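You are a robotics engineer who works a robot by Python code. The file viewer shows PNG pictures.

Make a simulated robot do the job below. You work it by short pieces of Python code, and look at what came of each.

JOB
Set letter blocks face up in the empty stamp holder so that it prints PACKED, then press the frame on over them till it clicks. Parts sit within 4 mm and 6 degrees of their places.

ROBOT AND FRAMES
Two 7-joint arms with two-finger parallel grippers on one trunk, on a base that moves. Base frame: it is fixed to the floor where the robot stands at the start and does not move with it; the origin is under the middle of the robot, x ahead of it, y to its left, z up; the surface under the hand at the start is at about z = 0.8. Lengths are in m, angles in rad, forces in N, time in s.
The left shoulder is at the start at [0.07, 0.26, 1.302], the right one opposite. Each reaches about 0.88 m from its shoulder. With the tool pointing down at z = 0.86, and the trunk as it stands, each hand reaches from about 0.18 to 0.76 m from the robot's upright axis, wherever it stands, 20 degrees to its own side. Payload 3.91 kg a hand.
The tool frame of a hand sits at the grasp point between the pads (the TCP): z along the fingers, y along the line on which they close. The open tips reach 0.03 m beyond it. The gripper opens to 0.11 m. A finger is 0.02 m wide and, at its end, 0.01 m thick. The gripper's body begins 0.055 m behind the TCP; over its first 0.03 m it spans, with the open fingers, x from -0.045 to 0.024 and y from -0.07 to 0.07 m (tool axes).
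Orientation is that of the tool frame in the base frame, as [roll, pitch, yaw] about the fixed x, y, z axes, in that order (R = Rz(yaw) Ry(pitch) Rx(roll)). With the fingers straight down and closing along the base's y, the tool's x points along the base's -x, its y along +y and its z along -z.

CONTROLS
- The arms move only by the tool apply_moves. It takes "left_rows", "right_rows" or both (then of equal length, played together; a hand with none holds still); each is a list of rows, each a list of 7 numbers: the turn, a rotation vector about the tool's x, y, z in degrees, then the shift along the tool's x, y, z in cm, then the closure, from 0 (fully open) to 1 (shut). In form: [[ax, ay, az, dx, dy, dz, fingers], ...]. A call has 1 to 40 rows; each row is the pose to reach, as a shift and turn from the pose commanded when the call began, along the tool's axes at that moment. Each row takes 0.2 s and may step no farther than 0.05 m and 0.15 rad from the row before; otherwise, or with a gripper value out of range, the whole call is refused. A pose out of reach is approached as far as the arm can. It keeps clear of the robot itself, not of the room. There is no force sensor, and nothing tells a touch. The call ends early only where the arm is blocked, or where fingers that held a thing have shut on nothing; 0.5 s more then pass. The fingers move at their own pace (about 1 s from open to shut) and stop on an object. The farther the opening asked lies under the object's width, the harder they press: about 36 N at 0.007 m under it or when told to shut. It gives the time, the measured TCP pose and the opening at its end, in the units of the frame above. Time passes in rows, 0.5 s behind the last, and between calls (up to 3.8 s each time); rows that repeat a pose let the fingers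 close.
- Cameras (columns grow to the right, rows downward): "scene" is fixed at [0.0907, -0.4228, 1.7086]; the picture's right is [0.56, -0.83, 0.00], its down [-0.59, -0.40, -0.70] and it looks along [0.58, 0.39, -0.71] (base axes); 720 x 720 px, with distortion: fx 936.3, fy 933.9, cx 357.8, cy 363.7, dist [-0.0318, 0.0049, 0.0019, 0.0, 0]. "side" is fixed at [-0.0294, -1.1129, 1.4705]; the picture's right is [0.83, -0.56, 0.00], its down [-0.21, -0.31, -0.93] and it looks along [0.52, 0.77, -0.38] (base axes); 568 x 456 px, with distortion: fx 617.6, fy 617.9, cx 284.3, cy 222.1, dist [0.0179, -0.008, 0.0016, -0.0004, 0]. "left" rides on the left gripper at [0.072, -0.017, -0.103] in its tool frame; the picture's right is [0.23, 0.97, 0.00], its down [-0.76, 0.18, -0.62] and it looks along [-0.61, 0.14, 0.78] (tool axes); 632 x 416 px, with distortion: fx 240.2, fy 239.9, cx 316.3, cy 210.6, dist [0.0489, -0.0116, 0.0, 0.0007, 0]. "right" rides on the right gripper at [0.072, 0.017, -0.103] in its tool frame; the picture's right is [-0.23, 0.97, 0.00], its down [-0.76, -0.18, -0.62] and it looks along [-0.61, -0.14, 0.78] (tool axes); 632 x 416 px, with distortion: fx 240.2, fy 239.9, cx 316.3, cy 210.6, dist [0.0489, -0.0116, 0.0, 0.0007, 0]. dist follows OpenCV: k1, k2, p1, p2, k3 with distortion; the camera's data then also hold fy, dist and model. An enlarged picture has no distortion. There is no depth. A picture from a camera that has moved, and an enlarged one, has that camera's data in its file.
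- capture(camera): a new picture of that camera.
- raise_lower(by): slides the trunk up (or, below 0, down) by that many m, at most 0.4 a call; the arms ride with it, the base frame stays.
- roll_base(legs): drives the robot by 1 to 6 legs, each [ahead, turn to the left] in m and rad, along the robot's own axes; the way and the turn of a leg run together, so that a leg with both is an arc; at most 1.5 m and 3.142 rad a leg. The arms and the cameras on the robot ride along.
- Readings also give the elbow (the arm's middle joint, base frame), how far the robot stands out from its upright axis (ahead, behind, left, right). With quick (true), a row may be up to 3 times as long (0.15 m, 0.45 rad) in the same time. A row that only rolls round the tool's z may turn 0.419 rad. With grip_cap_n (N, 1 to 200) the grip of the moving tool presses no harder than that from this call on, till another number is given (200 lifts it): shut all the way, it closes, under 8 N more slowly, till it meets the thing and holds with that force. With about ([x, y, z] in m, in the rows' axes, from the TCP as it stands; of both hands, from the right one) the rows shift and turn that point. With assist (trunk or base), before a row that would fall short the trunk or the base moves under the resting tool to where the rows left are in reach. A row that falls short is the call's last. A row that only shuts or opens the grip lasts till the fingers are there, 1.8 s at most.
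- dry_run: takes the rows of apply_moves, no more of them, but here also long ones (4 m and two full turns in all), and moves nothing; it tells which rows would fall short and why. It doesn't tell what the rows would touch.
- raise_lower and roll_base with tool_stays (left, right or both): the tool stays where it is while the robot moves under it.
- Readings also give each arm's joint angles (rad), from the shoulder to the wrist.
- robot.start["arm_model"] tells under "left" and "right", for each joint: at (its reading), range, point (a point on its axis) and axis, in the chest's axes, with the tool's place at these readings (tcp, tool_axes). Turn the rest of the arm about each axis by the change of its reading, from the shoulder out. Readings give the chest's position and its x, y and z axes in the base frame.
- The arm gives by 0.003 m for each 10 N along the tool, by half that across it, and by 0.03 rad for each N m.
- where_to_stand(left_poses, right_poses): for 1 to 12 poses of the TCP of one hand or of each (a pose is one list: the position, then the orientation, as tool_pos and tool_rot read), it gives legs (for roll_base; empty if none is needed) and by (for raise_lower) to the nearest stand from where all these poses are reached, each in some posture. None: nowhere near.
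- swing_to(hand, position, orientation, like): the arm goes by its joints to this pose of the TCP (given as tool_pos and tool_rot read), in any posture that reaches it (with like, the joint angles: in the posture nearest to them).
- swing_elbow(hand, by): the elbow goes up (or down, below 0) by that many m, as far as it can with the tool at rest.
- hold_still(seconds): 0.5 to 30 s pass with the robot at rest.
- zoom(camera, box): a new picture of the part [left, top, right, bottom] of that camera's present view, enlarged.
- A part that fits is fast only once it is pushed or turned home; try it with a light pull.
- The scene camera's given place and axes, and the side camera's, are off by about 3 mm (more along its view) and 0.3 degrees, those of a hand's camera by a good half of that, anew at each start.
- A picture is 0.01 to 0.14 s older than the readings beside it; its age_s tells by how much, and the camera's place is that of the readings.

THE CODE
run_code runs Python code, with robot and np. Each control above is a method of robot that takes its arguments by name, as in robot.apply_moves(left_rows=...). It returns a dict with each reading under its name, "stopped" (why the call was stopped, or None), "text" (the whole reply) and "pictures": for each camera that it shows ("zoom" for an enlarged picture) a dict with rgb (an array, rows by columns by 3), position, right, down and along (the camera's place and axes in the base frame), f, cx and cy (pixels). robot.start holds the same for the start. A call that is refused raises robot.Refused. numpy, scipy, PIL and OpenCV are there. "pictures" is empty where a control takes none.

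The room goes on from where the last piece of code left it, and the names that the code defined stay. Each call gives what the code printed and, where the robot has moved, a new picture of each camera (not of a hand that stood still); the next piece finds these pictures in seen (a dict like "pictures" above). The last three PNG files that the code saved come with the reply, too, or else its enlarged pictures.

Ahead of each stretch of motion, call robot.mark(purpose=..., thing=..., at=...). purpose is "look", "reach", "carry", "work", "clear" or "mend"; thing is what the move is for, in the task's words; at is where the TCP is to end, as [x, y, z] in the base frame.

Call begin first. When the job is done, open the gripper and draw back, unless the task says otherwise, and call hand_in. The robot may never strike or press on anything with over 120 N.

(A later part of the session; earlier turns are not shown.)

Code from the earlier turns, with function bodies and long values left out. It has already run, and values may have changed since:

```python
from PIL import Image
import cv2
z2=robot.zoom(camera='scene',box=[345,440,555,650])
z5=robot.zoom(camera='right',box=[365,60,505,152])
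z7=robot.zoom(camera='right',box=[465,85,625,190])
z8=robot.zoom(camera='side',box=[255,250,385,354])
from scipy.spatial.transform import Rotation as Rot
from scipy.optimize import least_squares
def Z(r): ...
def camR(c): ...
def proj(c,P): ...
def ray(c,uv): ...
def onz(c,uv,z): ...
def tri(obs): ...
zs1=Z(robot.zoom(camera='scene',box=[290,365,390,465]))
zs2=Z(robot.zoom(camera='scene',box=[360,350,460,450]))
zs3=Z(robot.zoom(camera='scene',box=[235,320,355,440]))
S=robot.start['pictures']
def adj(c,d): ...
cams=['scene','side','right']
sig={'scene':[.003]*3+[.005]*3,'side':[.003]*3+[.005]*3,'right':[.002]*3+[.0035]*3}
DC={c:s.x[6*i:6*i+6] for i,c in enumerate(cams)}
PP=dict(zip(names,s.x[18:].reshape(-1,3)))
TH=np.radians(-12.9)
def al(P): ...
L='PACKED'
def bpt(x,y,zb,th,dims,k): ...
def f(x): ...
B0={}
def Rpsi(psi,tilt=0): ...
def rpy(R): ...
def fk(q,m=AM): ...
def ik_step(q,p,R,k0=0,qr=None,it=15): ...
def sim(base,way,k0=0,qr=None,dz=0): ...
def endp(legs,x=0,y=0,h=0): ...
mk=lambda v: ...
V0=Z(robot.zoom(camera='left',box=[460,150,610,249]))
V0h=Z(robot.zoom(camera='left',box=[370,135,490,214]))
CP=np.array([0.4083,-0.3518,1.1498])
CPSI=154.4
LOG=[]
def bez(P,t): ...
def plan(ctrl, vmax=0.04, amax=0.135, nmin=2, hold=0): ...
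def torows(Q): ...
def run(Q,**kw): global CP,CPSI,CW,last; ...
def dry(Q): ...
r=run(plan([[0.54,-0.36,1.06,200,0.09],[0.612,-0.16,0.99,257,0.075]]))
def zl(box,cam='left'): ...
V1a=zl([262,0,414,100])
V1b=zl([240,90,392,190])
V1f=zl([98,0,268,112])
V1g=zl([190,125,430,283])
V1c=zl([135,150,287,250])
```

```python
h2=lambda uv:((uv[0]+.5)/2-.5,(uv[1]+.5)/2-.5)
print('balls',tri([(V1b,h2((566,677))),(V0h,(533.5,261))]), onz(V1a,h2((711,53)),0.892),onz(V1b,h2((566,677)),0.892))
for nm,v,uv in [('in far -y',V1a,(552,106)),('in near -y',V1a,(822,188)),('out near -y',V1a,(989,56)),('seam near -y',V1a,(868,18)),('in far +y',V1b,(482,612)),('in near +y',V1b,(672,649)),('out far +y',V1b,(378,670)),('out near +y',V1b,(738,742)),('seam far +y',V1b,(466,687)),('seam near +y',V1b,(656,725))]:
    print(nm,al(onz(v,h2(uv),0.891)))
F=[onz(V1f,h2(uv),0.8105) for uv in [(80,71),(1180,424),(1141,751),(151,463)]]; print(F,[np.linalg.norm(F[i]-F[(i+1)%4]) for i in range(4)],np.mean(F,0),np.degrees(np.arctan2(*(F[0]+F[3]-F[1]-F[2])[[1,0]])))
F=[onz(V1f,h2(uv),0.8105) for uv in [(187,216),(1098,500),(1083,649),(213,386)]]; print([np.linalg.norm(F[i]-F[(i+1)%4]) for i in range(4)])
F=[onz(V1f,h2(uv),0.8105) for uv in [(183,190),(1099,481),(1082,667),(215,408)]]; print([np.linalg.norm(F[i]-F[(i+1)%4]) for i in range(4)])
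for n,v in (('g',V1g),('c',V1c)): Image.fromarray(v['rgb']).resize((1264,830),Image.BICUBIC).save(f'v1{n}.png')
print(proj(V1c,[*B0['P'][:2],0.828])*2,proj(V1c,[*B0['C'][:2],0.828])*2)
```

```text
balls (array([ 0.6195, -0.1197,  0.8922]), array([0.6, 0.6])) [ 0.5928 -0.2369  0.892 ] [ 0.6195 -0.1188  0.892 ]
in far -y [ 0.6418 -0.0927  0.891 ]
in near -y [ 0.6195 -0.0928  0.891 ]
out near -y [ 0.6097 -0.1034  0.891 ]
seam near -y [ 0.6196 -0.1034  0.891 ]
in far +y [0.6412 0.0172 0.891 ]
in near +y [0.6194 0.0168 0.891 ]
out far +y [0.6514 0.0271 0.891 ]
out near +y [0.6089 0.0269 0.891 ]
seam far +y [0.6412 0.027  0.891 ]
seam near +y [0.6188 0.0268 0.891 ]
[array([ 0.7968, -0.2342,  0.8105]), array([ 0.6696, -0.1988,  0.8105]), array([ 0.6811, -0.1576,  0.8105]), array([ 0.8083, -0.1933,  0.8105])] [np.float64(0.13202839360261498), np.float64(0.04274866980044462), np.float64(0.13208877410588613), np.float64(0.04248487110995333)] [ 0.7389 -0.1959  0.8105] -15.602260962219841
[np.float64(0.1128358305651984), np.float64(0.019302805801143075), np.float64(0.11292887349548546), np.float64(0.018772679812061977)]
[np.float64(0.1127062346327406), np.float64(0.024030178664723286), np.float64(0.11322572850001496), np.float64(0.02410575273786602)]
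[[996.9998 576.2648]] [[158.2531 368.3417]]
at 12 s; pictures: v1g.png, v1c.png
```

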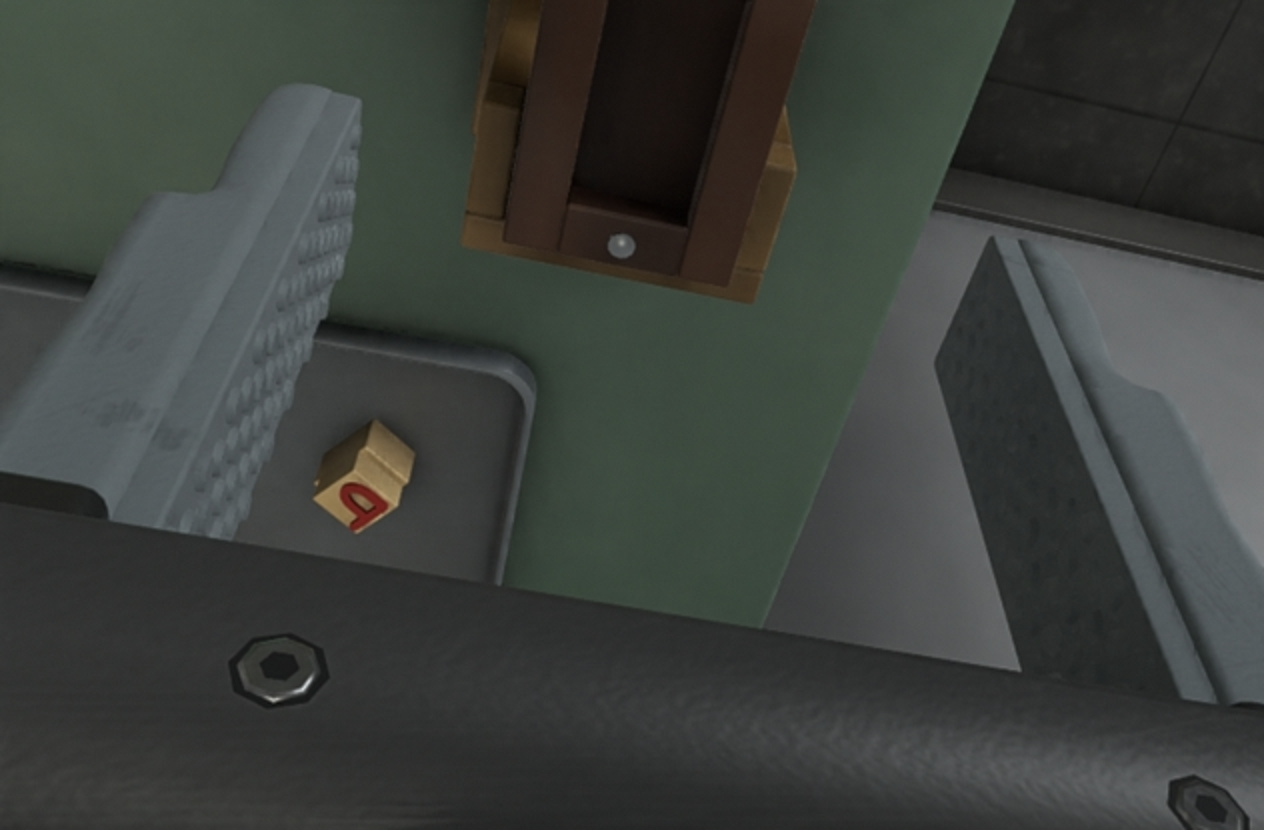

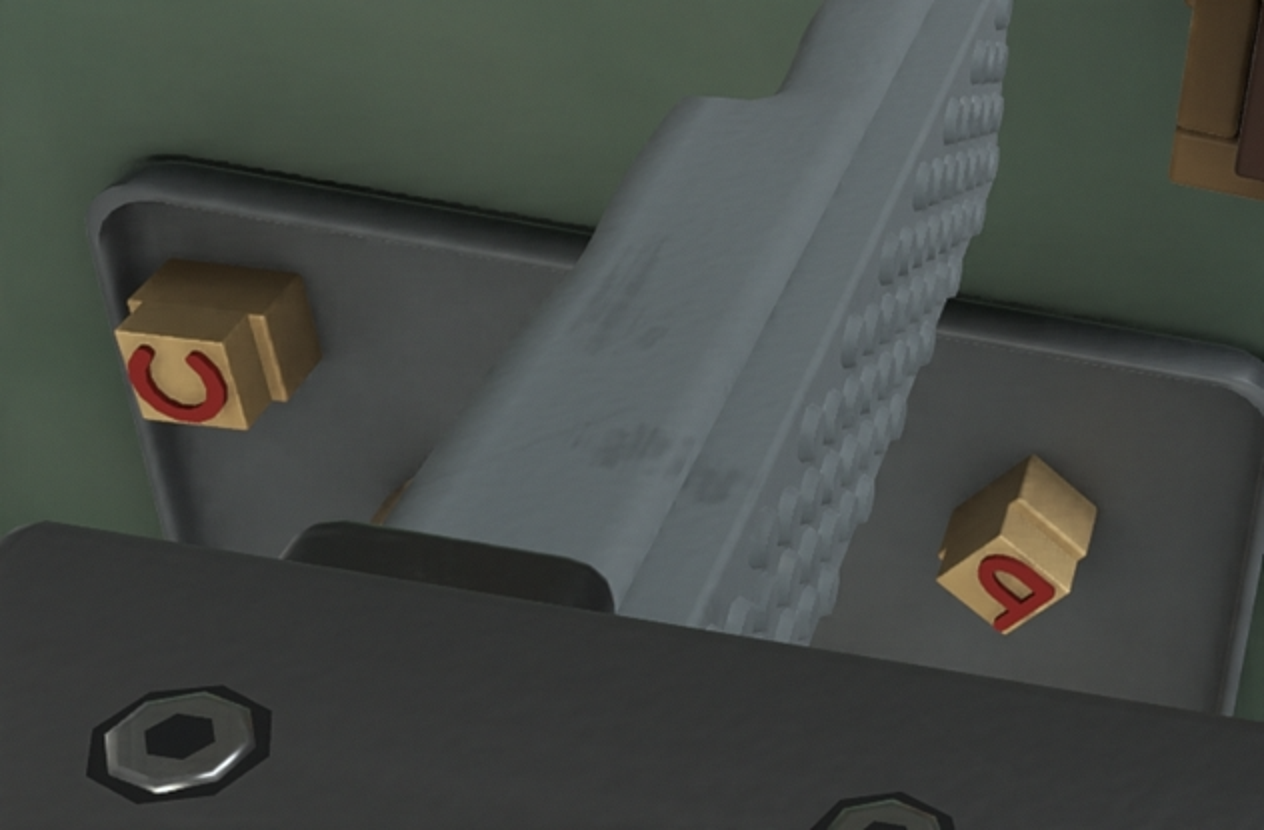

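```python
r=run(plan([[0.685,-0.02,0.99,300,0.04],[0.695,-0.0035,0.885,307.8,0.036]]))
def zat(P,w=110,cam='left',c=None):
    c=c or robot.capture(camera=cam)['pictures'][cam]; u,v=proj(c,P)[0]; H_,W_=c['rgb'].shape[:2]; h=w*H_/W_
    x0=np.clip(u-w/2,0,W_-w); y0=np.clip(v-h/2,0,H_-h)
    z=zl([x0,y0,x0+w,y0+h],cam); z['cp']=CP.copy(); z['psi']=CPSI; z['rd']=LOG[-1][2]; return z
def save2(v,n,lines=None,pts=None,gain=1.0):
    im=cv2.resize(v['rgb'],None,fx=2,fy=2,interpolation=cv2.INTER_CUBIC)
    if gain!=1: im=np.clip(im.astype(float)*gain,0,255).astype(np.uint8)
    im=np.ascontiguousarray(im)
    for ln in (lines or []):
        a,b=[tuple(int(round(t)) for t in ((np.array(p)+.5)*2-.5)*16) for p in ln[:2]]
        cv2.line(im,a,b,ln[2] if len(ln)>2 else (0,255,255),1,cv2.LINE_AA,4)
    for p in (pts if pts is not None else []):
        cv2.circle(im,tuple(int(round(t)) for t in ((np.array(p)+.5)*2-.5)*16),20,(0,255,0),-1,cv2.LINE_AA,4)
    Image.fromarray(im).save(n+'.png')
V2=zat([0.696,-0.003,0.825],110); save2(V2,'v2')
V2g=zat(CP+[0,0,-0.03],150); save2(V2g,'v2g')
V2s=zat([0.696,-0.003,0.85],90,'side'); save2(V2s,'v2s')
```

```text
t 14.6 stopped None cmd [ 0.695  -0.0035  0.885 ] 307.8 err mm [1.1 1.9 0.8] deg [ 0.19  0.03 -0.05] w 0.0361 
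  q [1.539, 1.215, -2.119, 1.679, -0.998, -0.072, -1.588] elbow a,l,z [0.5188 0.2585 1.2815] chest [0.0946, -0.3121, 1.3012]
at 15 s; pictures: scene, left, side, v2.png, v2g.png, v2s.png
```

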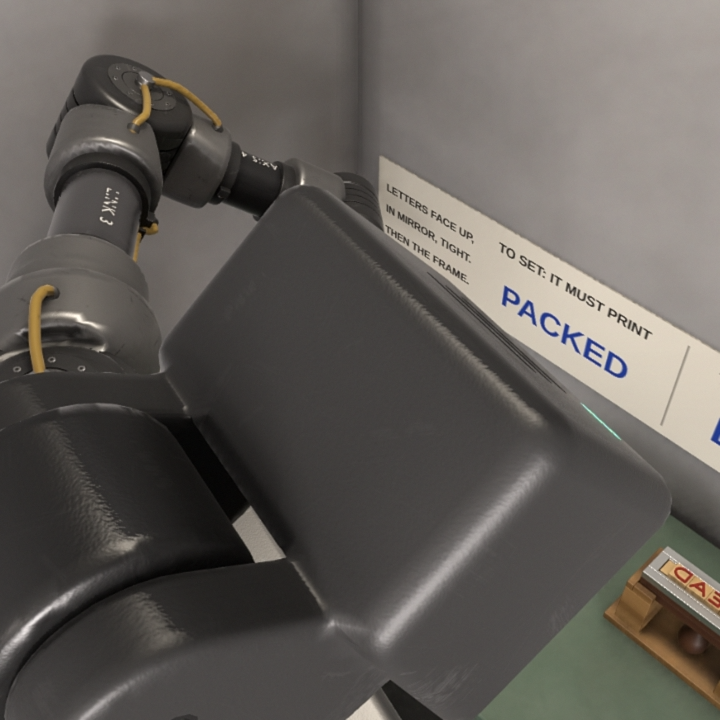

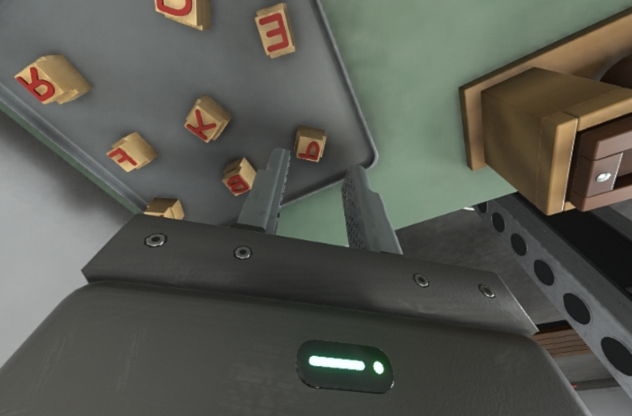

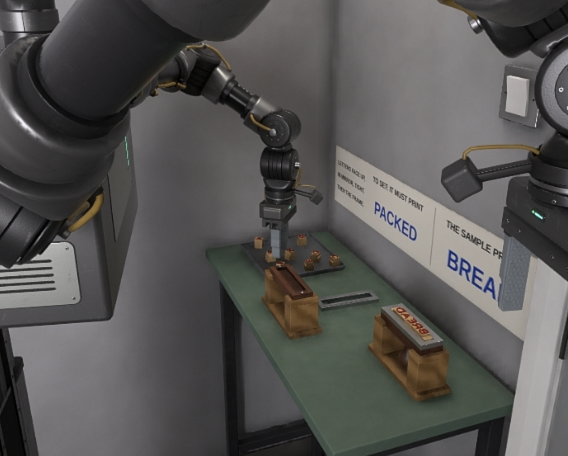

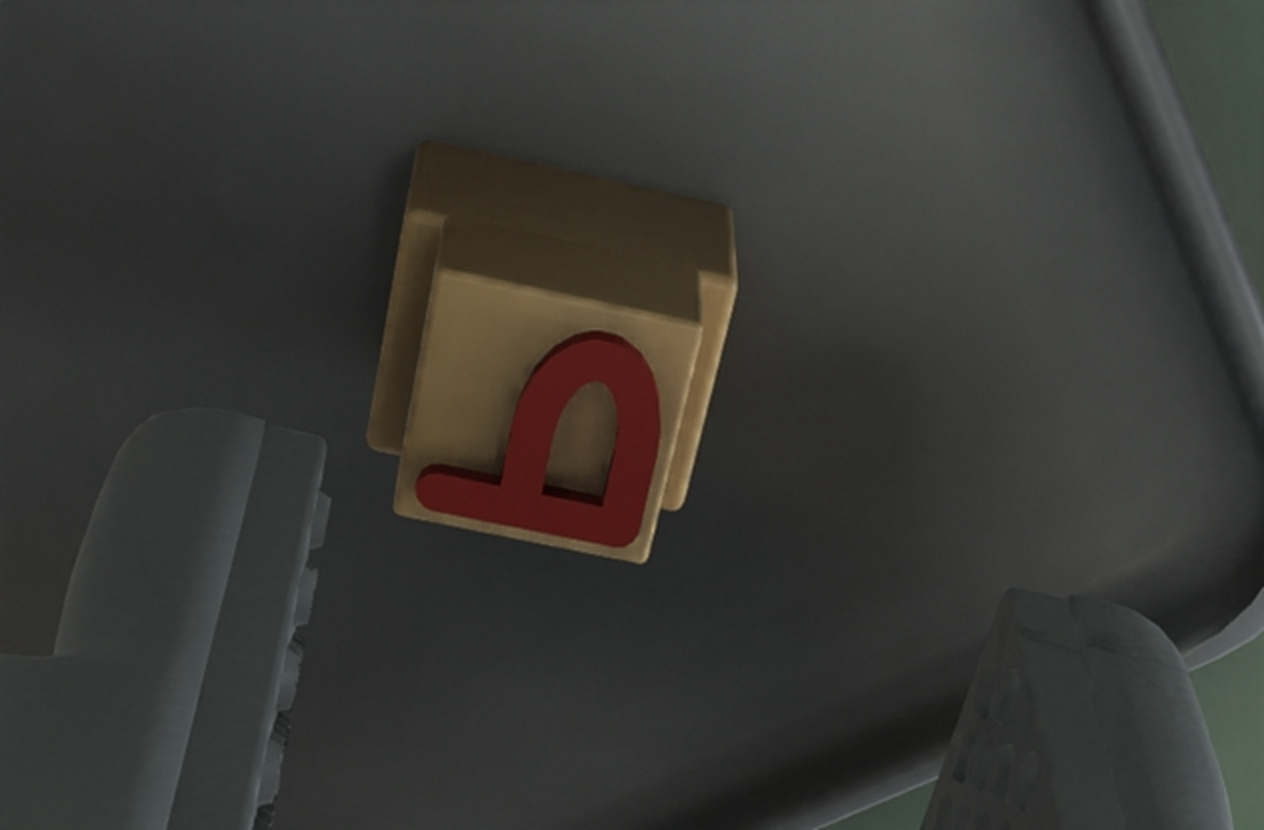

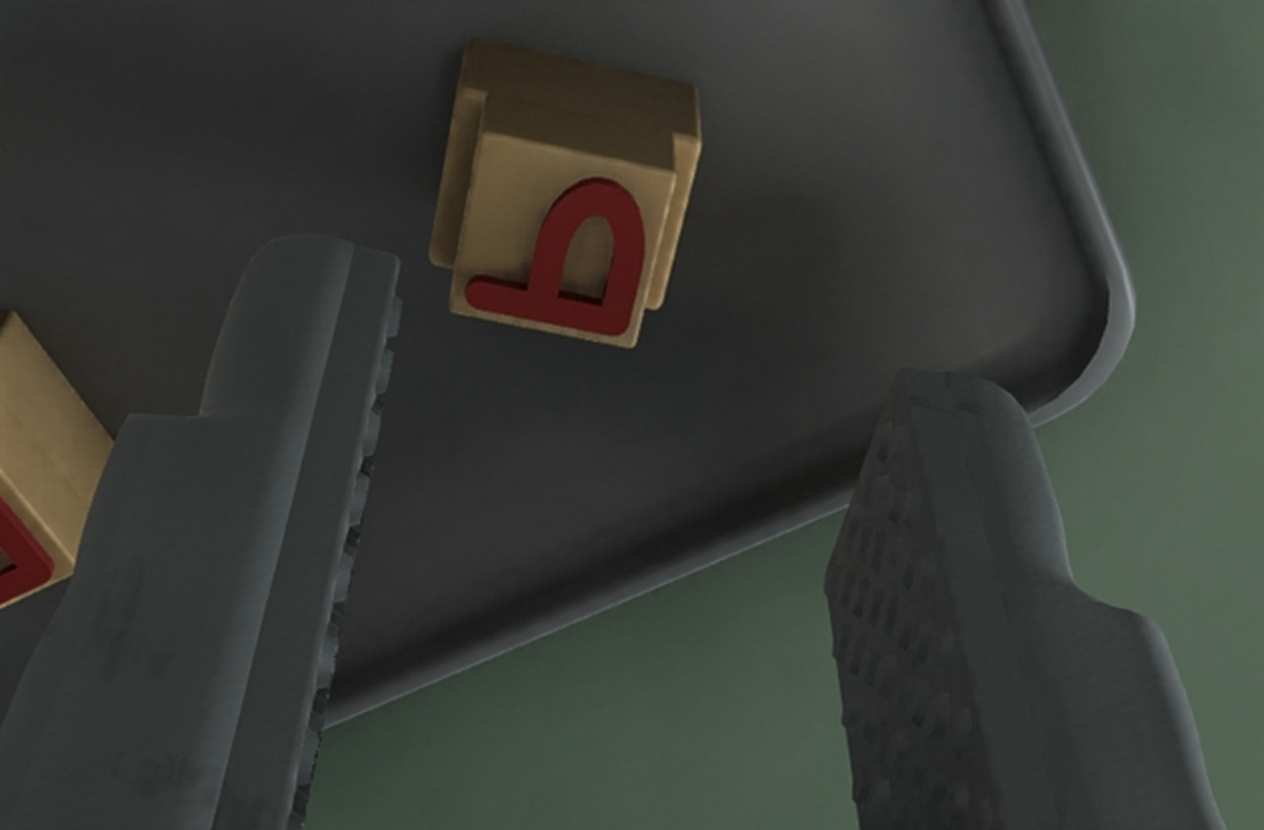

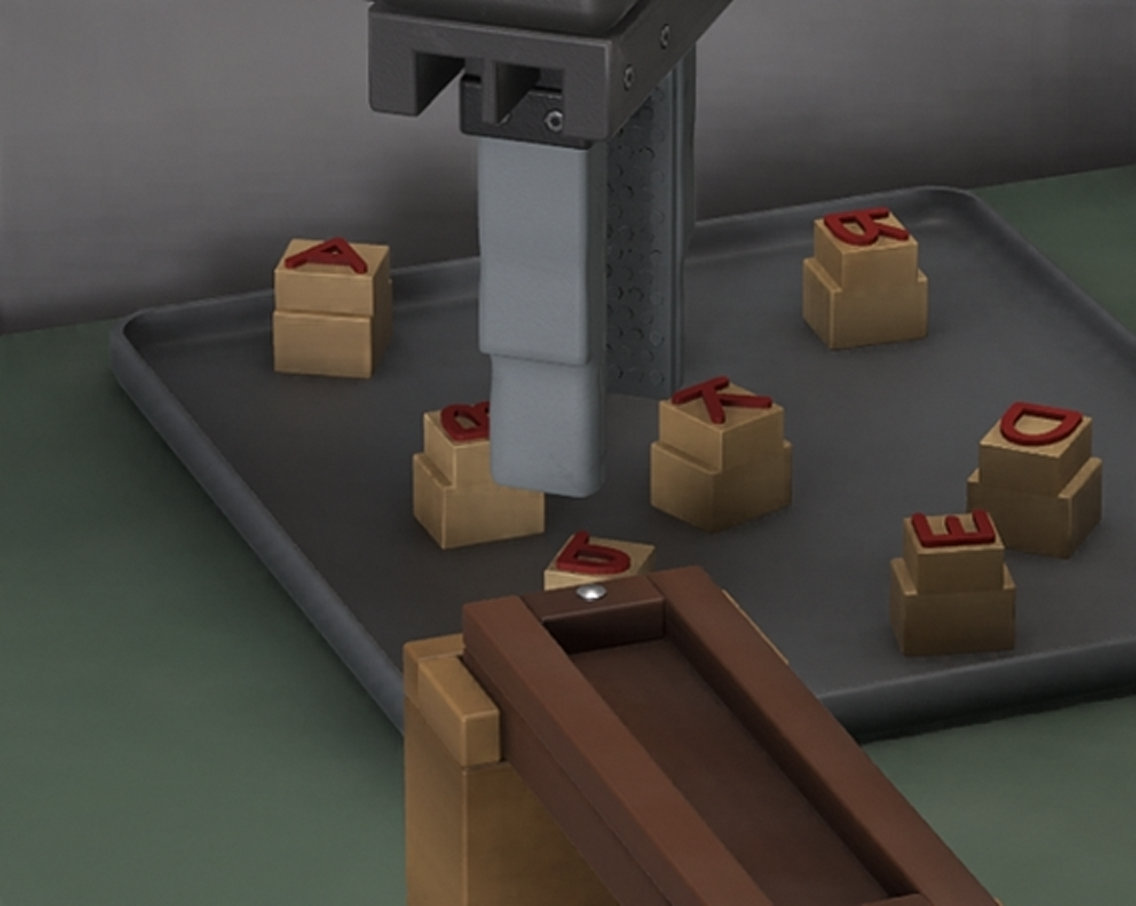

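```python
V2E=zat([0.760,-0.031,0.82],120); V2K=zat([0.7556,0.042,0.82],110); V2H=zat([0.617,-0.12,0.885],150)
from scipy.ndimage import map_coordinates, gaussian_filter
EX,EY,EZ=np.eye(3)
# object axes: x = letter up (across the slot), y = along the row, z up
def block_model(w,dt,db,h1,h):
    E=[]
    for s in (1,-1):
        E.append(((s*dt/2,-w/2,h),(s*dt/2,w/2,h),s*EX,EZ))
        E.append(((s*db/2,-w/2,h1),(s*db/2,w/2,h1),s*EX,EZ))
        E.append(((s*db/2,-w/2,0),(s*db/2,w/2,0),s*EX,-EZ))
        E.append(((-dt/2,s*w/2,h),(dt/2,s*w/2,h),s*EY,EZ))
        E.append(((-db/2,s*w/2,0),(db/2,s*w/2,0),s*EY,-EZ))
        for t in (1,-1):
            E.append(((s*dt/2,t*w/2,h1),(s*dt/2,t*w/2,h),s*EX,t*EY))
            E.append(((s*db/2,t*w/2,0),(s*db/2,t*w/2,h1),s*EX,t*EY))
    return np.array(E,float),[((0,0,h1/2),(db/2,w/2,h1/2)),((0,0,h/2),(dt/2,w/2,h/2)),((0,0,h+.0007),(dt/2-.001,w/2-.001,.0007))]
def holder_model(Lo,Wo,Li,Wi,H=0.007):
    E=[]
    for s in (1,-1):
        E.append(((s*Wo/2,-Lo/2,0),(s*Wo/2,Lo/2,0),s*EX,EZ))
        E.append(((s*Wi/2,-Li/2,0),(s*Wi/2,Li/2,0),-s*EX,EZ))
        E.append(((-Wo/2,s*Lo/2,0),(Wo/2,s*Lo/2,0),s*EY,EZ))
        E.append(((-Wi/2,s*Li/2,0),(Wi/2,s*Li/2,0),-s*EY,EZ))
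    Bx=[]
    for s in (1,-1):
        Bx+=[((s*(Wo+Wi)/4,0,-H/2),((Wo-Wi)/4,Lo/2,H/2)),((0,s*(Lo+Li)/4,-H/2),(Wo/2,(Lo-Li)/4,H/2))]
    return np.array(E,float),Bx
def hand_boxes(w):
    Bx=[((0,0,-0.085),(0.024,0.056,0.031))]
    for s in (1,-1): Bx+=[((0,s*(w/2+.0045),-0.012),(0.0102,0.0058,0.0428)),((0,s*(w/2+.007),-0.025),(0.0115,0.008,0.031))]
    return Bx
def Tm(p,R):
    T=np.eye(4); T[:3,:3]=R; T[:3,3]=p; return T
def Tz(x,y,z,th,rx=0,ry=0): return Tm([x,y,z],Rot.from_euler('z',th).as_matrix()@Rot.from_rotvec([rx,ry,0]).as_matrix())
def Tv(d): return Tm(d[:3],Rot.from_rotvec(d[3:6]).as_matrix())
def ap(T,P): return np.array(P)@T[:3,:3].T+T[:3,3]
inv=np.linalg.inv
def camT(c): return Tm(c['position'],camR(c).T)
def pj(c,Tc,P):
    q=ap(inv(Tc),P); return np.stack([c['f']*q[...,0]/q[...,2]+c['cx'],c['f']*q[...,1]/q[...,2]+c['cy']],-1)
def hidden(P,C,occ):
    h=np.zeros(len(P),bool)
    for T,Bx,m in occ:
        Ti=inv(T); p=ap(Ti,P); d=ap(Ti,C)-p; d[np.abs(d)<1e-9]=1e-9
        for c0,hs in Bx:
            c0=np.array(c0); hs=np.array(hs)+m
            t1=(c0-hs-p)/d; t2=(c0+hs-p)/d
            lo=np.minimum(t1,t2).max(1); hi=np.maximum(t1,t2).min(1)
            h|=(hi>np.maximum(lo,0))&(lo<1)
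    return h
RB=0.0005
def epts(E,To,C,idx,t):
    e=E[idx]; P=e[:,0]+(e[:,1]-e[:,0])*t[:,None]; d=e[:,1]-e[:,0]; d/=np.linalg.norm(d,axis=1)[:,None]
    v=ap(inv(To),C)-P; f1=(v*e[:,2]).sum(1)>0; f2=(v*e[:,3]).sum(1)>0; sil=f1^f2
    nn=e[:,2]+e[:,3]; m=np.cross(d,v); m/=np.linalg.norm(m,axis=1)[:,None]; m*=np.sign((m*nn).sum(1))[:,None]
    Q=P-RB*nn+RB*np.where(sil[:,None],m,nn/np.sqrt(2))
    return ap(To,Q),d@To[:3,:3].T,f1|f2,sil,ap(To,P)
def match(c,Tc,model,To,occ,s=8,step=5,silonly=False,skip=()):
    E,Bx=model; idx=[];t=[]
    for i,e in enumerate(E):
        if i in skip: continue
        uv=pj(c,Tc,ap(To,e[:2])); n=int(min(400,np.linalg.norm(uv[0]-uv[1])/step)); m=min(0.3,0.0012/np.linalg.norm(e[1]-e[0]))
        idx+=[i]*n; t+=list(np.linspace(m,1-m,n))
    idx=np.array(idx,int); t=np.array(t); C=Tc[:3,3]
    Q,d,vis,sil,P=epts(E,To,C,idx,t); uv=pj(c,Tc,Q); H_,W_=c['rgb'].shape[:2]
    ok=vis&~hidden(P,C,[(To,Bx,-5e-5)]+occ)&(uv[:,0]>s+2)&(uv[:,0]<W_-s-3)&(uv[:,1]>s+2)&(uv[:,1]<H_-s-3)
    if silonly: ok&=sil
    idx,t,Q,d,sil,uv=idx[ok],t[ok],Q[ok],d[ok],sil[ok],uv[ok]
    tg=pj(c,Tc,Q+d*1e-4)-uv; tg/=np.linalg.norm(tg,axis=1)[:,None]; nr=np.stack([-tg[:,1],tg[:,0]],1)
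    if '_g' not in c: c['_g']=gaussian_filter(c['rgb'].astype(float),(0.7,0.7,0))
    o=np.arange(-s,s+.01,0.25); G=0
    for k in (-2,0,2):
        X=uv[:,None]+nr[:,None]*o[None,:,None]+tg[:,None]*k
        smp=lambda X:np.stack([map_coordinates(c['_g'][...,j],[X[...,1],X[...,0]],order=1,mode='nearest') for j in range(3)],-1)
        G=G+(smp(X+nr[:,None]*.7)-smp(X-nr[:,None]*.7))/3
    lum=G.mean(-1); g=np.sqrt(lum**2+4*((G-lum[...,None])**2).sum(-1))
    k=(g*np.exp(-.5*(o/(1.2*s))**2)).argmax(1); gm=g[np.arange(len(k)),k]; ok=(gm>2.0)&(k>0)&(k<len(o)-1)
    return dict(idx=idx[ok],t=t[ok],uv=(uv+nr*o[k][:,None])[ok],nr=nr[ok],w=np.where(sil,1,0.4)[ok])
def eres(c,Tc,model,To,m):
    Q=epts(model[0],To,Tc[:3,3],m['idx'],m['t'])[0]
    return ((pj(c,Tc,Q)-m['uv'])*m['nr']).sum(1)
def rob(r,k=0.8): return np.sign(r)*k*np.sqrt(np.log1p((r/k)**2))
def wire(c,Tc,model,To,col=(0,255,255)): return [(*pj(c,Tc,ap(To,e[:2])),col) for e in model[0] if epts(e[None],To,Tc[:3,3],np.array([0]),np.array([.5]))[2][0]]
def rdT(rd): return Tm(rd['left_tool_pos'],Rot.from_euler('xyz',rd['left_tool_rot']).as_matrix())
Ms=[inv(rdT(robot.start))@camT(S['left']),inv(rdT(LOG[0][2]))@camT(V1a),inv(rdT(LOG[1][2]))@camT(V2)]
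for M in Ms: print(M[:3].T.ravel())
M0=Tm(np.mean([M[:3,3] for M in Ms],0),Rot.from_matrix([M[:3,:3] for M in Ms]).mean().as_matrix())
def tray_(c,uv,z,M):
    d=M[:3,:3]@np.array([(uv[0]-c['cx'])/c['f'],(uv[1]-c['cy'])/c['f'],1]); return M[:3,3]+d*(z-M[2,3])/d[2]
for c,uv in [(V1g,(361,98)),(V1g,(992,236)),(V1g,(934,364)),(V2,(328,437)),(V2,(1008,587)),(V2g,(825,585))]: print(tray_(c,h2(uv),0.03,M0)*1000)
for n,c in (('E',V2E),('K',V2K)):
    save2(c,'v2'+n,wire(c,camT(c),block_model(B0[n][3],.017,.022,.0133,.022),Tz(*B0[n][:2],0.806,B0[n][2])),gain=1.3)
save2(V2H,'v2H',wire(V2H,camT(V2H),holder_model(.132,.043,.1115,.0228),Tz(0.605,-0.18,0.890,TH)),gain=1.3)
```

```text
[ 0.2274  0.9738  0.0018 -0.7594  0.1785 -0.6257 -0.6096  0.1409  0.7801  0.0741 -0.0181 -0.1032]
[ 0.2281  0.9736 -0.0011 -0.7623  0.1779 -0.6223 -0.6057  0.1428  0.7828  0.0719 -0.0149 -0.1042]
[ 0.2277  0.9737  0.0027 -0.7602  0.1794 -0.6245 -0.6085  0.1402  0.781   0.0731 -0.0156 -0.1034]
[  9.8853 -36.1179  30.    ]
[ 9.6844 38.3682 30.    ]
[-9.3298 38.2483 30.    ]
[  9.9158 -17.393   30.    ]
[ 9.7463 19.58   30.    ]
[-9.9538 19.7988 30.    ]
at 15 s; pictures: v2E.png, v2K.png, v2H.png
```

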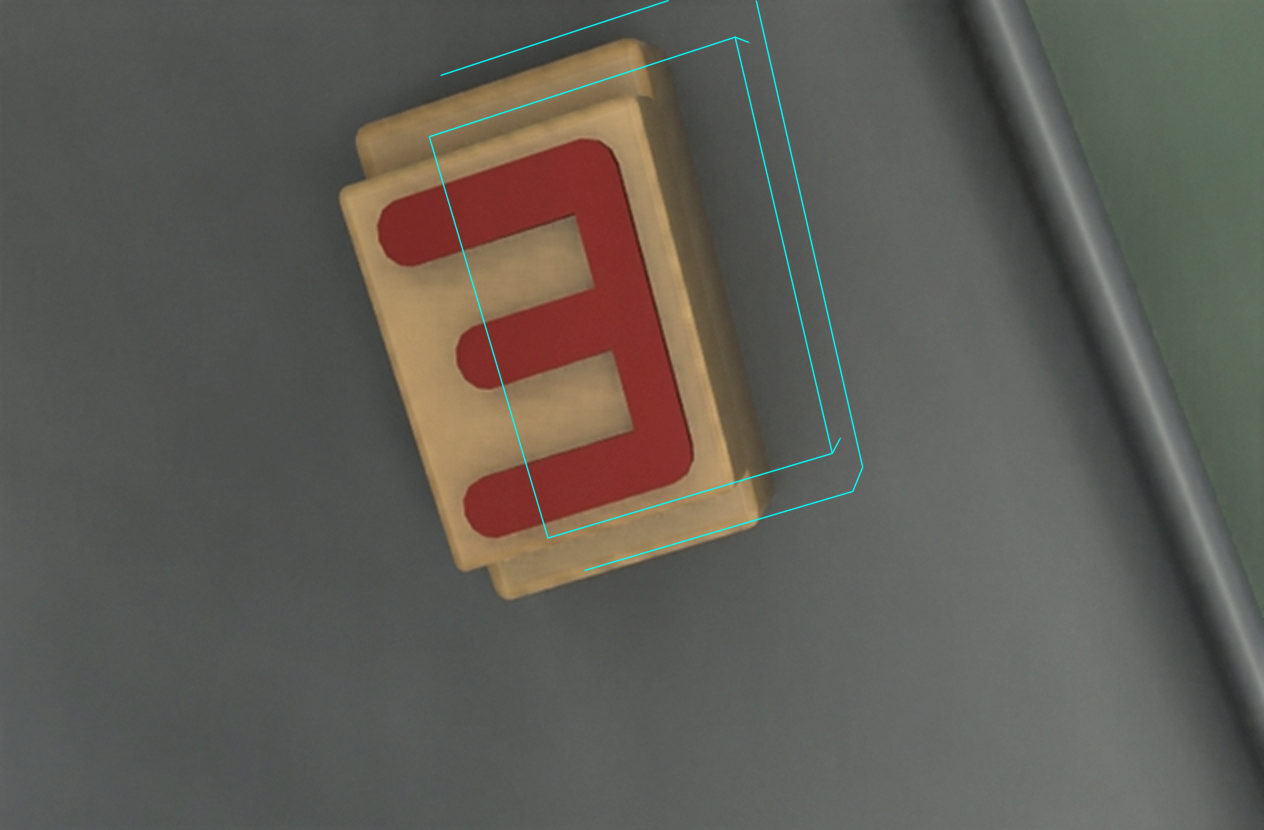

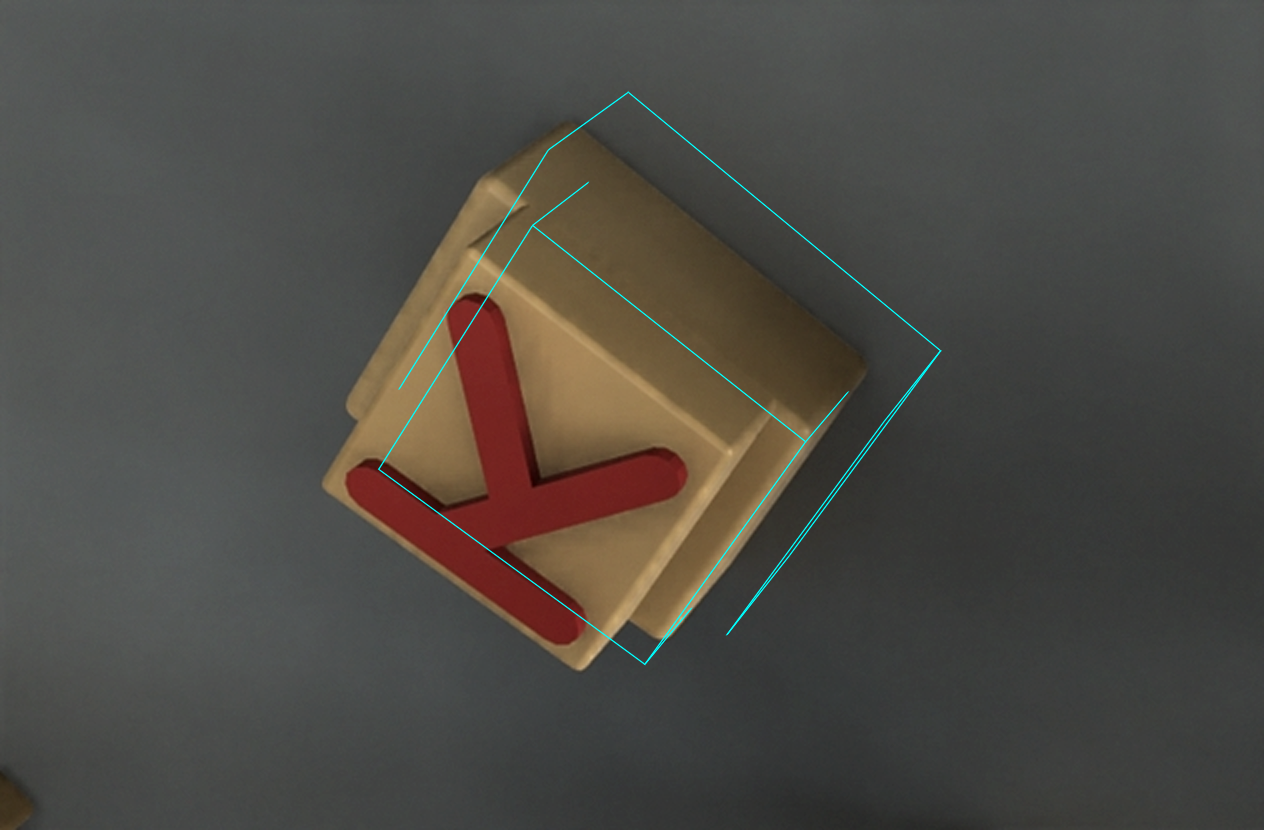

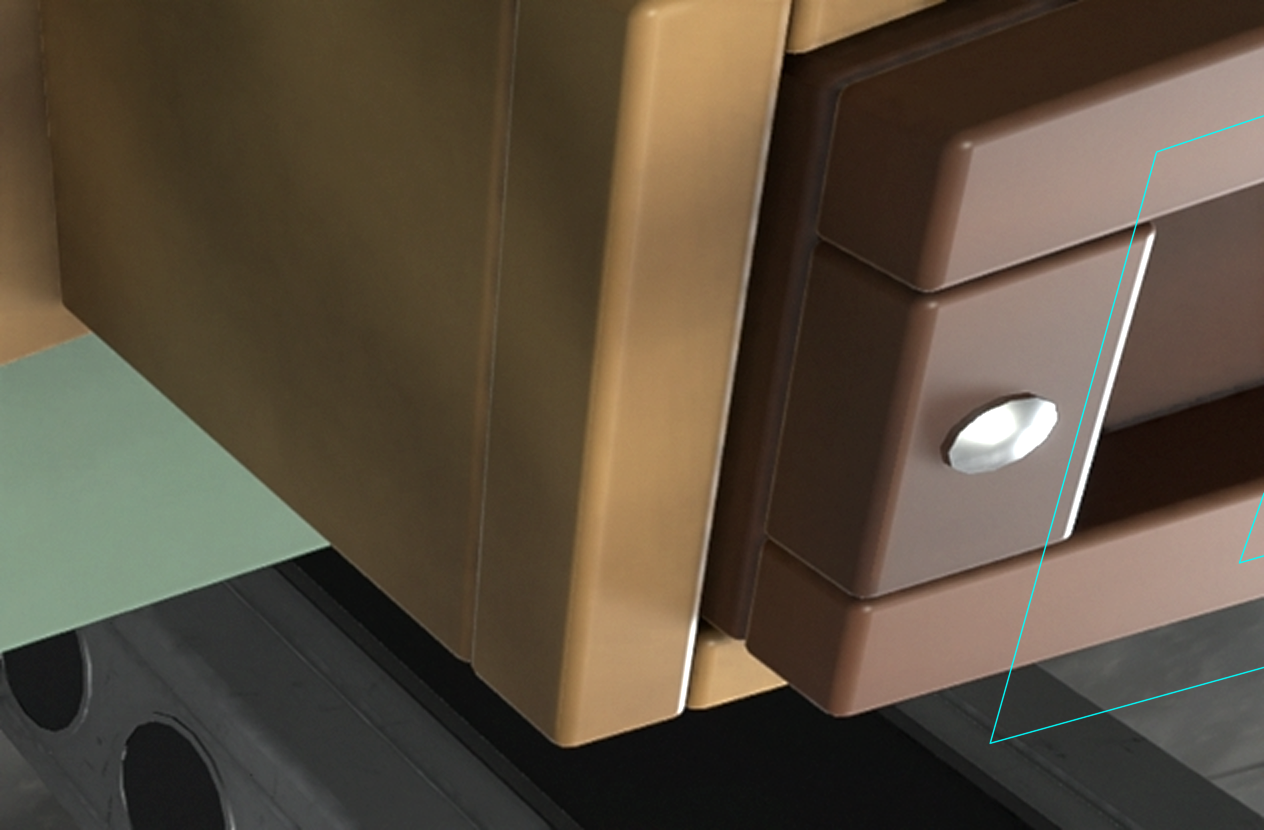

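```python
M0=Tm([0.0723,-0.0167,-0.1033],Rot.from_matrix([M[:3,:3] for M in Ms]).mean().as_matrix())
def coarse(c,Tc,model,To,occ,rng=60):
    # best picture shift of the model's edges; returns the object pose moved across the view
    E,Bx=model; idx=np.repeat(np.arange(len(E)),20); t=np.tile(np.linspace(.08,.92,20),len(E)); C=Tc[:3,3]
    Q,d,vis,sil,P=epts(E,To,C,idx,t); ok=vis&~hidden(P,C,[(To,Bx,-5e-5)]+occ); Q,d=Q[ok],d[ok]
    ln=np.linalg.norm(pj(c,Tc,ap(To,E[idx[ok],0]))-pj(c,Tc,ap(To,E[idx[ok],1])),axis=1)*np.where(sil[ok],1,.5)
    uv=pj(c,Tc,Q); tg=pj(c,Tc,Q+d*1e-4)-uv; tg/=np.linalg.norm(tg,axis=1)[:,None]
    g=gaussian_filter(c['rgb'].astype(float),(1.5,1.5,0)); gy,gx=np.gradient(g,axis=(0,1)); pad=2*rng+2
    gx=np.pad(gx,((pad,pad),(pad,pad),(0,0))); gy=np.pad(gy,((pad,pad),(pad,pad),(0,0))); sc_=np.zeros((2*rng+1,)*2); H_,W_=g.shape[:2]
    for (u,v),tt,l_ in zip(np.round(uv).astype(int),tg,ln):
        if -rng<u<W_+rng and -rng<v<H_+rng:
            sl=np.s_[v+pad-rng:v+pad+rng+1,u+pad-rng:u+pad+rng+1]
            sc_+=l_*np.minimum(np.linalg.norm(-tt[1]*gx[sl]+tt[0]*gy[sl],axis=-1),8)
    j,i=np.unravel_index(sc_.argmax(),sc_.shape); dep=ap(inv(Tc),Q)[:,2].mean(); T=To.copy()
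    T[:3,3]+=Tc[:3,:3]@np.array([i-rng,j-rng,0])*dep/c['f']; return T
def local(c,Tc,model,To,occ,sig=(.003,.003,.003,.004,.004,.05),ss=(7,4,2.5,2),rng=0,**kw):
    if rng: To=coarse(c,Tc,model,To,occ,rng)
    x=np.zeros(6)
    for s_ in ss:
        m=match(c,Tc,model,To@Tv(x),occ,s_,**kw)
        x=least_squares(lambda x:np.r_[rob(eres(c,Tc,model,To@Tv(x),m))*m['w'],x/np.array(sig)],x,x_scale=sig).x
    return To@Tv(x),m
BW={n:B0[n][3]+.0002 for n in L}; BD=[.017,.022,.0133,.022]
BT={n:Tz(*B0[n][:2],0.806,B0[n][2]) for n in L}
tool0=[Tm([0.4084,-0.3506,1.1493],Rot.from_euler('xyz',[-3.141,0.001,2.695]).as_matrix()),rdT(LOG[0][2]),rdT(LOG[1][2])]
toolc=[camT(c)@inv(M0) for c in (V0,V1a,V2)]
toolk=[Tm([0.4083,-0.3518,1.1498],Rpsi(154.4))]+[Tm(LOG[i][0],Rpsi(LOG[i][1])) for i in (0,1)]
VB=[('scene',zs1,'PK'),('scene',zs2,'DEC'),('scene',zs3,'A'),('side',V2s,'AKE'),('right',Z(z7),'PKAED'),(0,V0,'PKAEDC'),(1,V1c,'PC'),(2,V2,'P'),(2,V2E,'E'),(2,V2K,'K')]
MB=[]
for cn,c,ns in VB:
    Tc=camT(adj(c,DC[cn])) if cn in DC else camT(c)
    for n in ns:
        mo=block_model(BW[n],*BD); T,m=local(c,Tc,mo,BT[n],[],rng=55 if cn==2 else 14,ss=(5,3,2,1.5),step=4)
        e=eres(c,Tc,mo,T,m); MB.append((cn,c,n,m)); print(cn,n,len(e),'%.2f'%np.median(np.abs(e)),end=' | ')
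PO={'ballP':[('scene',Z(z2),(169,180)),('right',Z(z5),(496,215)),('side',V2s,h2((591,593))),(0,V0h,(533.5,261)),(1,V1b,h2((566,677))),(2,V2H,h2((1000,433)))],
'ballM':[('scene',Z(z2),(464,427)),('right',Z(z5),(158,217)),('side',Z(z8),(205.5,183.5)),(1,V1a,h2((711,53)))]}
FO=[(V1g,(361,98),1,-1,.0745),(V1g,(992,236),1,1,.0745),(V1g,(934,364),-1,1,.0745),(V2,(328,437),1,-1,.036),(V2,(1008,587),1,1,.036),(V2g,(825,585),-1,1,.036)]
def dT(A,B):
    D=inv(A)@B; return np.r_[D[:3,3],Rot.from_matrix(D[:3,:3]).as_rotvec()]
def unpack(x):
    o={}; o['D']={c:x[6*i:6*i+6] for i,c in enumerate(cams)}; o['M']=M0@Tv(x[18:24]); o['T']=[tool0[i]@Tv(x[24+6*i:30+6*i]) for i in range(3)]
    o['bd']=x[42:46]; o['zb']=x[46]; o['b']=x[47:71].reshape(6,4); o['p']=x[71:77].reshape(2,3); o['off']=x[77:80]; o['fg']=x[80:83]; return o
def f(x):
    o=unpack(x); r=[]; gc=lambda cn,c: camT(adj(c,o['D'][cn])) if cn in DC else o['T'][cn]@o['M']
    for cn,c,n,m in MB:
        b=o['b'][L.index(n)]; r.append(rob(eres(c,gc(cn,c),block_model(b[3],*o['bd']),Tz(b[0],b[1],o['zb'],b[2]),m),KR)*m['w'])
    for p,k in zip(o['p'],PO):
        for cn,c,uv in PO[k]: r.append((pj(c,gc(cn,c),p)-uv)/0.7)
    for c,uv,sx,sy,w in FO: r.append((pj(c,o['M'],np.array([sx*(.01+o['fg'][0]),sy*(w/2+o['fg'][1]),.03+o['fg'][2]]))-h2(uv))/2)
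    r.append(o['fg']/.0004)
    for c in cams: r.append(o['D'][c]/sig[c])
    r.append(x[18:24]/np.array([.0015]*3+[.002]*3))
    for i in range(3):
        r.append(dT(tool0[i],o['T'][i])/np.array([.0008]*3+[.0012]*3)); r.append(dT(toolc[i],o['T'][i])/np.array([.0009]*3+[.0015]*3))
        r.append(dT(Tm(o['off'],np.eye(3))@toolk[i],o['T'][i])/np.array([.0007]*3+[.003]*3))
    r.append([(o['p'][0,2]-o['p'][1,2])/.0001])
    return np.concatenate(r)
x=np.r_[np.ravel([DC[c] for c in cams]),np.zeros(24),BD,0.806,np.ravel([B0[n] for n in L]),PP['ballP'],PP['ballM'],np.zeros(6)]
for KR in (100,0.8): s=least_squares(f,x,x_scale=0.001,max_nfev=15); x=s.x
o=unpack(x); sd_=unpack(np.sqrt(np.diag(inv(s.jac.T@s.jac))))
print('\ncost',s.cost,len(s.fun)); print('M',o['M'][:3,3],x[18:24],'dims',o['bd']*1000,sd_['bd']*1000,'zb',o['zb'],sd_['zb'],'off',o['off'],'fg',o['fg'])
for n,b in zip(L,o['b']): print(n,b[:2],np.degrees(b[2]),b[3]*1000)
print('sum',o['b'][:,3].sum(),'balls',o['p'],np.linalg.norm(o['p'][0]-o['p'][1]),o['D'])
for i in range(3): print(dT(Tm(o['off'],np.eye(3))@toolk[i],o['T'][i])*1000)
b=o['b'][0]; TP=Tz(b[0],b[1],o['zb'],b[2]); print('P in tool',(inv(o['T'][2])@TP)[:3])
save2(V2,'v2',wire(V2,o['T'][2]@o['M'],block_model(b[3],*o['bd']),TP),gain=1.4)
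```

```text
scene P 196 0.25 | scene K 196 0.25 | scene D 208 0.22 | scene E 202 0.25 | scene C 188 0.23 | scene A 155 0.35 | side A 83 0.25 | side K 74 0.24 | side E 80 0.24 | right P 66 0.25 | right K 83 0.21 | right A 89 0.24 | right E 64 0.04 | right D 66 0.22 | 0 P 69 0.43 | 0 K 72 0.24 | 0 A 84 0.27 | 0 E 65 0.23 | 0 D 67 0.23 | 0 C 57 0.25 | 1 P 89 0.24 | 1 C 111 0.06 | 2 P 297 0.25 | 2 E 250 0.02 | 2 K 292 0.28 | 
cost 152.69722628196303 3317
M [ 0.0739 -0.0176 -0.1047] [-0.0005 -0.0005 -0.0022  0.      0.0006  0.0003] dims [17.1079 22.1278 13.5639 22.3316] [0.0309 0.0325 0.0723 0.0473] zb 0.8018237438464337 0.0008080439715192976 off [0.0008 0.0012 0.0001] fg [-0.      0.0006  0.0002]
P [0.7    0.0014] 218.51726034822715 17.10578879852775
A [0.7322 0.1533] 45.237627340411066 20.680699754107952
C [ 0.8294 -0.0427] 172.30180075454757 18.036281001619333
K [0.759 0.047] 187.1325185148808 19.022020762871893
E [ 0.7633 -0.027 ] -25.196001595190502 16.107321400079076
D [0.8039 0.0019] 123.66916996921218 18.91756140399782
sum 0.10986967312120383 balls [[ 0.6213 -0.1167  0.8867]
 [ 0.5936 -0.2388  0.8867]] 0.12522576848821232 {'scene': array([ 0.0014, -0.0019,  0.008 , -0.0048,  0.0063, -0.0026]), 'side': array([ 0.0025, -0.0001,  0.0013, -0.0012,  0.0017,  0.0049]), 'right': array([ 0.003 ,  0.0027, -0.0009,  0.001 ,  0.0005,  0.0028])}
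[ 0.6341 -0.2151  0.8035  0.8539  1.3001  0.0469]
[-0.2795 -0.3666 -0.5222 -1.4041  1.8213 -4.0205]
[ 0.3253  0.0041 -0.2976  0.0954 -4.2694  0.3645]
P in tool [[ 0.0129  0.9999 -0.0043 -0.0004]
 [ 0.9999 -0.0129 -0.0001 -0.0056]
 [-0.0001 -0.0043 -1.      0.0836]]
at 15 s; pictures: v2.png
```

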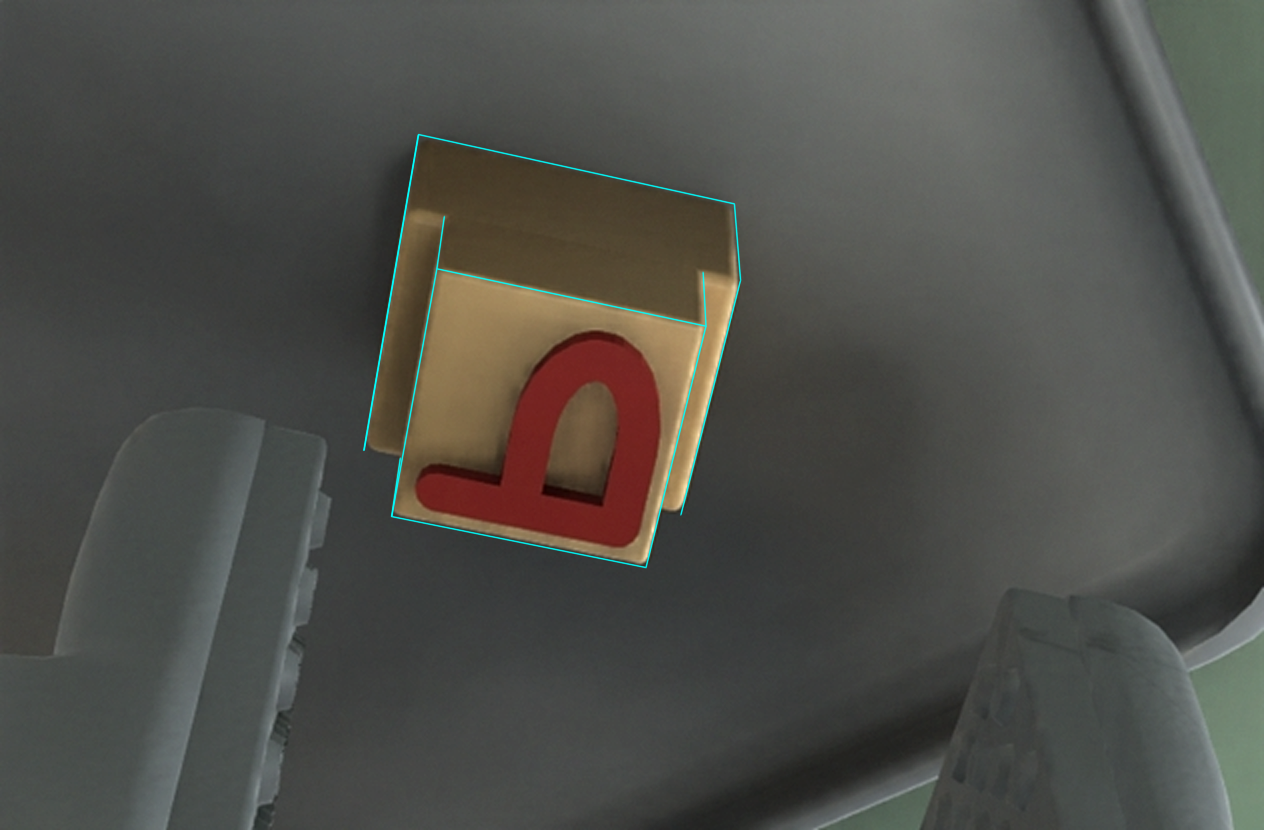

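```python
CAL=o; M=o['M']; OFF=np.array([0.0008,0.0012,0.0])
BW=dict(P=.017,A=.0208,C=.018,K=.019,E=.016,D=.019); BD=[.017,.022,.0135,.0222]
BT={n:Tz(b[0],b[1],0.8025,b[2]) for n,b in zip(L,o['b'])}; BU={n:np.degrees(b[2]) for n,b in zip(L,o['b'])}
g=[0.699,0.0004,0.8473]
robot.mark(purpose='reach',thing='letter block P',at=g)
Q=plan([[g[0],g[1],0.872,308.5,0.036],[*g,308.5,0.034]],vmax=0.016)
Q+=[Q[-1],np.array([*g,308.5,0.0])]
r=run(Q,grip_cap_n=22)
def toolT(): return Tm(CP+OFF,Rpsi(CPSI))
def inhand(n,T0,name='h',rng=25,box=None):
    c=zat(ap(toolT(),[0,0,0.032]),110); mo=block_model(BW[n],*BD)
    T,m=local(c,M,mo,T0,[(np.eye(4),hand_boxes(0.017),0.0002)],sig=(.003,.003,.003,.02,.02,.03),rng=rng)
    e=eres(c,M,mo,T,m); Rn=np.round(T[:3,:3])
    print(n,'in hand mm',np.round(T[:3,3]*1000,2),'tilt deg (tool xyz)',np.round(np.degrees(Rot.from_matrix(T[:3,:3]@Rn.T).as_rotvec()),2),len(e),'%.2f'%np.median(np.abs(e)))
    save2(c,name,wire(c,M,mo,T),m['uv'],gain=1.4); return T,c
G,c=inhand('P',inv(toolT())@BT['P'])
```

```text
t 17.1 stopped None cmd [0.699  0.0004 0.8473] 308.5 err mm [0.3 0.9 0.5] deg [ 0.24  0.07 -0.18] w 0.0209 
  q [1.435, 1.169, -2.126, 1.585, -0.894, -0.063, -1.618] elbow a,l,z [0.527  0.251  1.2597] chest [0.0948, -0.3119, 1.3012]
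P in hand mm [ 0.63  0.12 45.62] tilt deg (tool xyz) [ 0.81 -0.26  0.27] 109 0.26
at 17 s; pictures: scene, left, side, h.png
```

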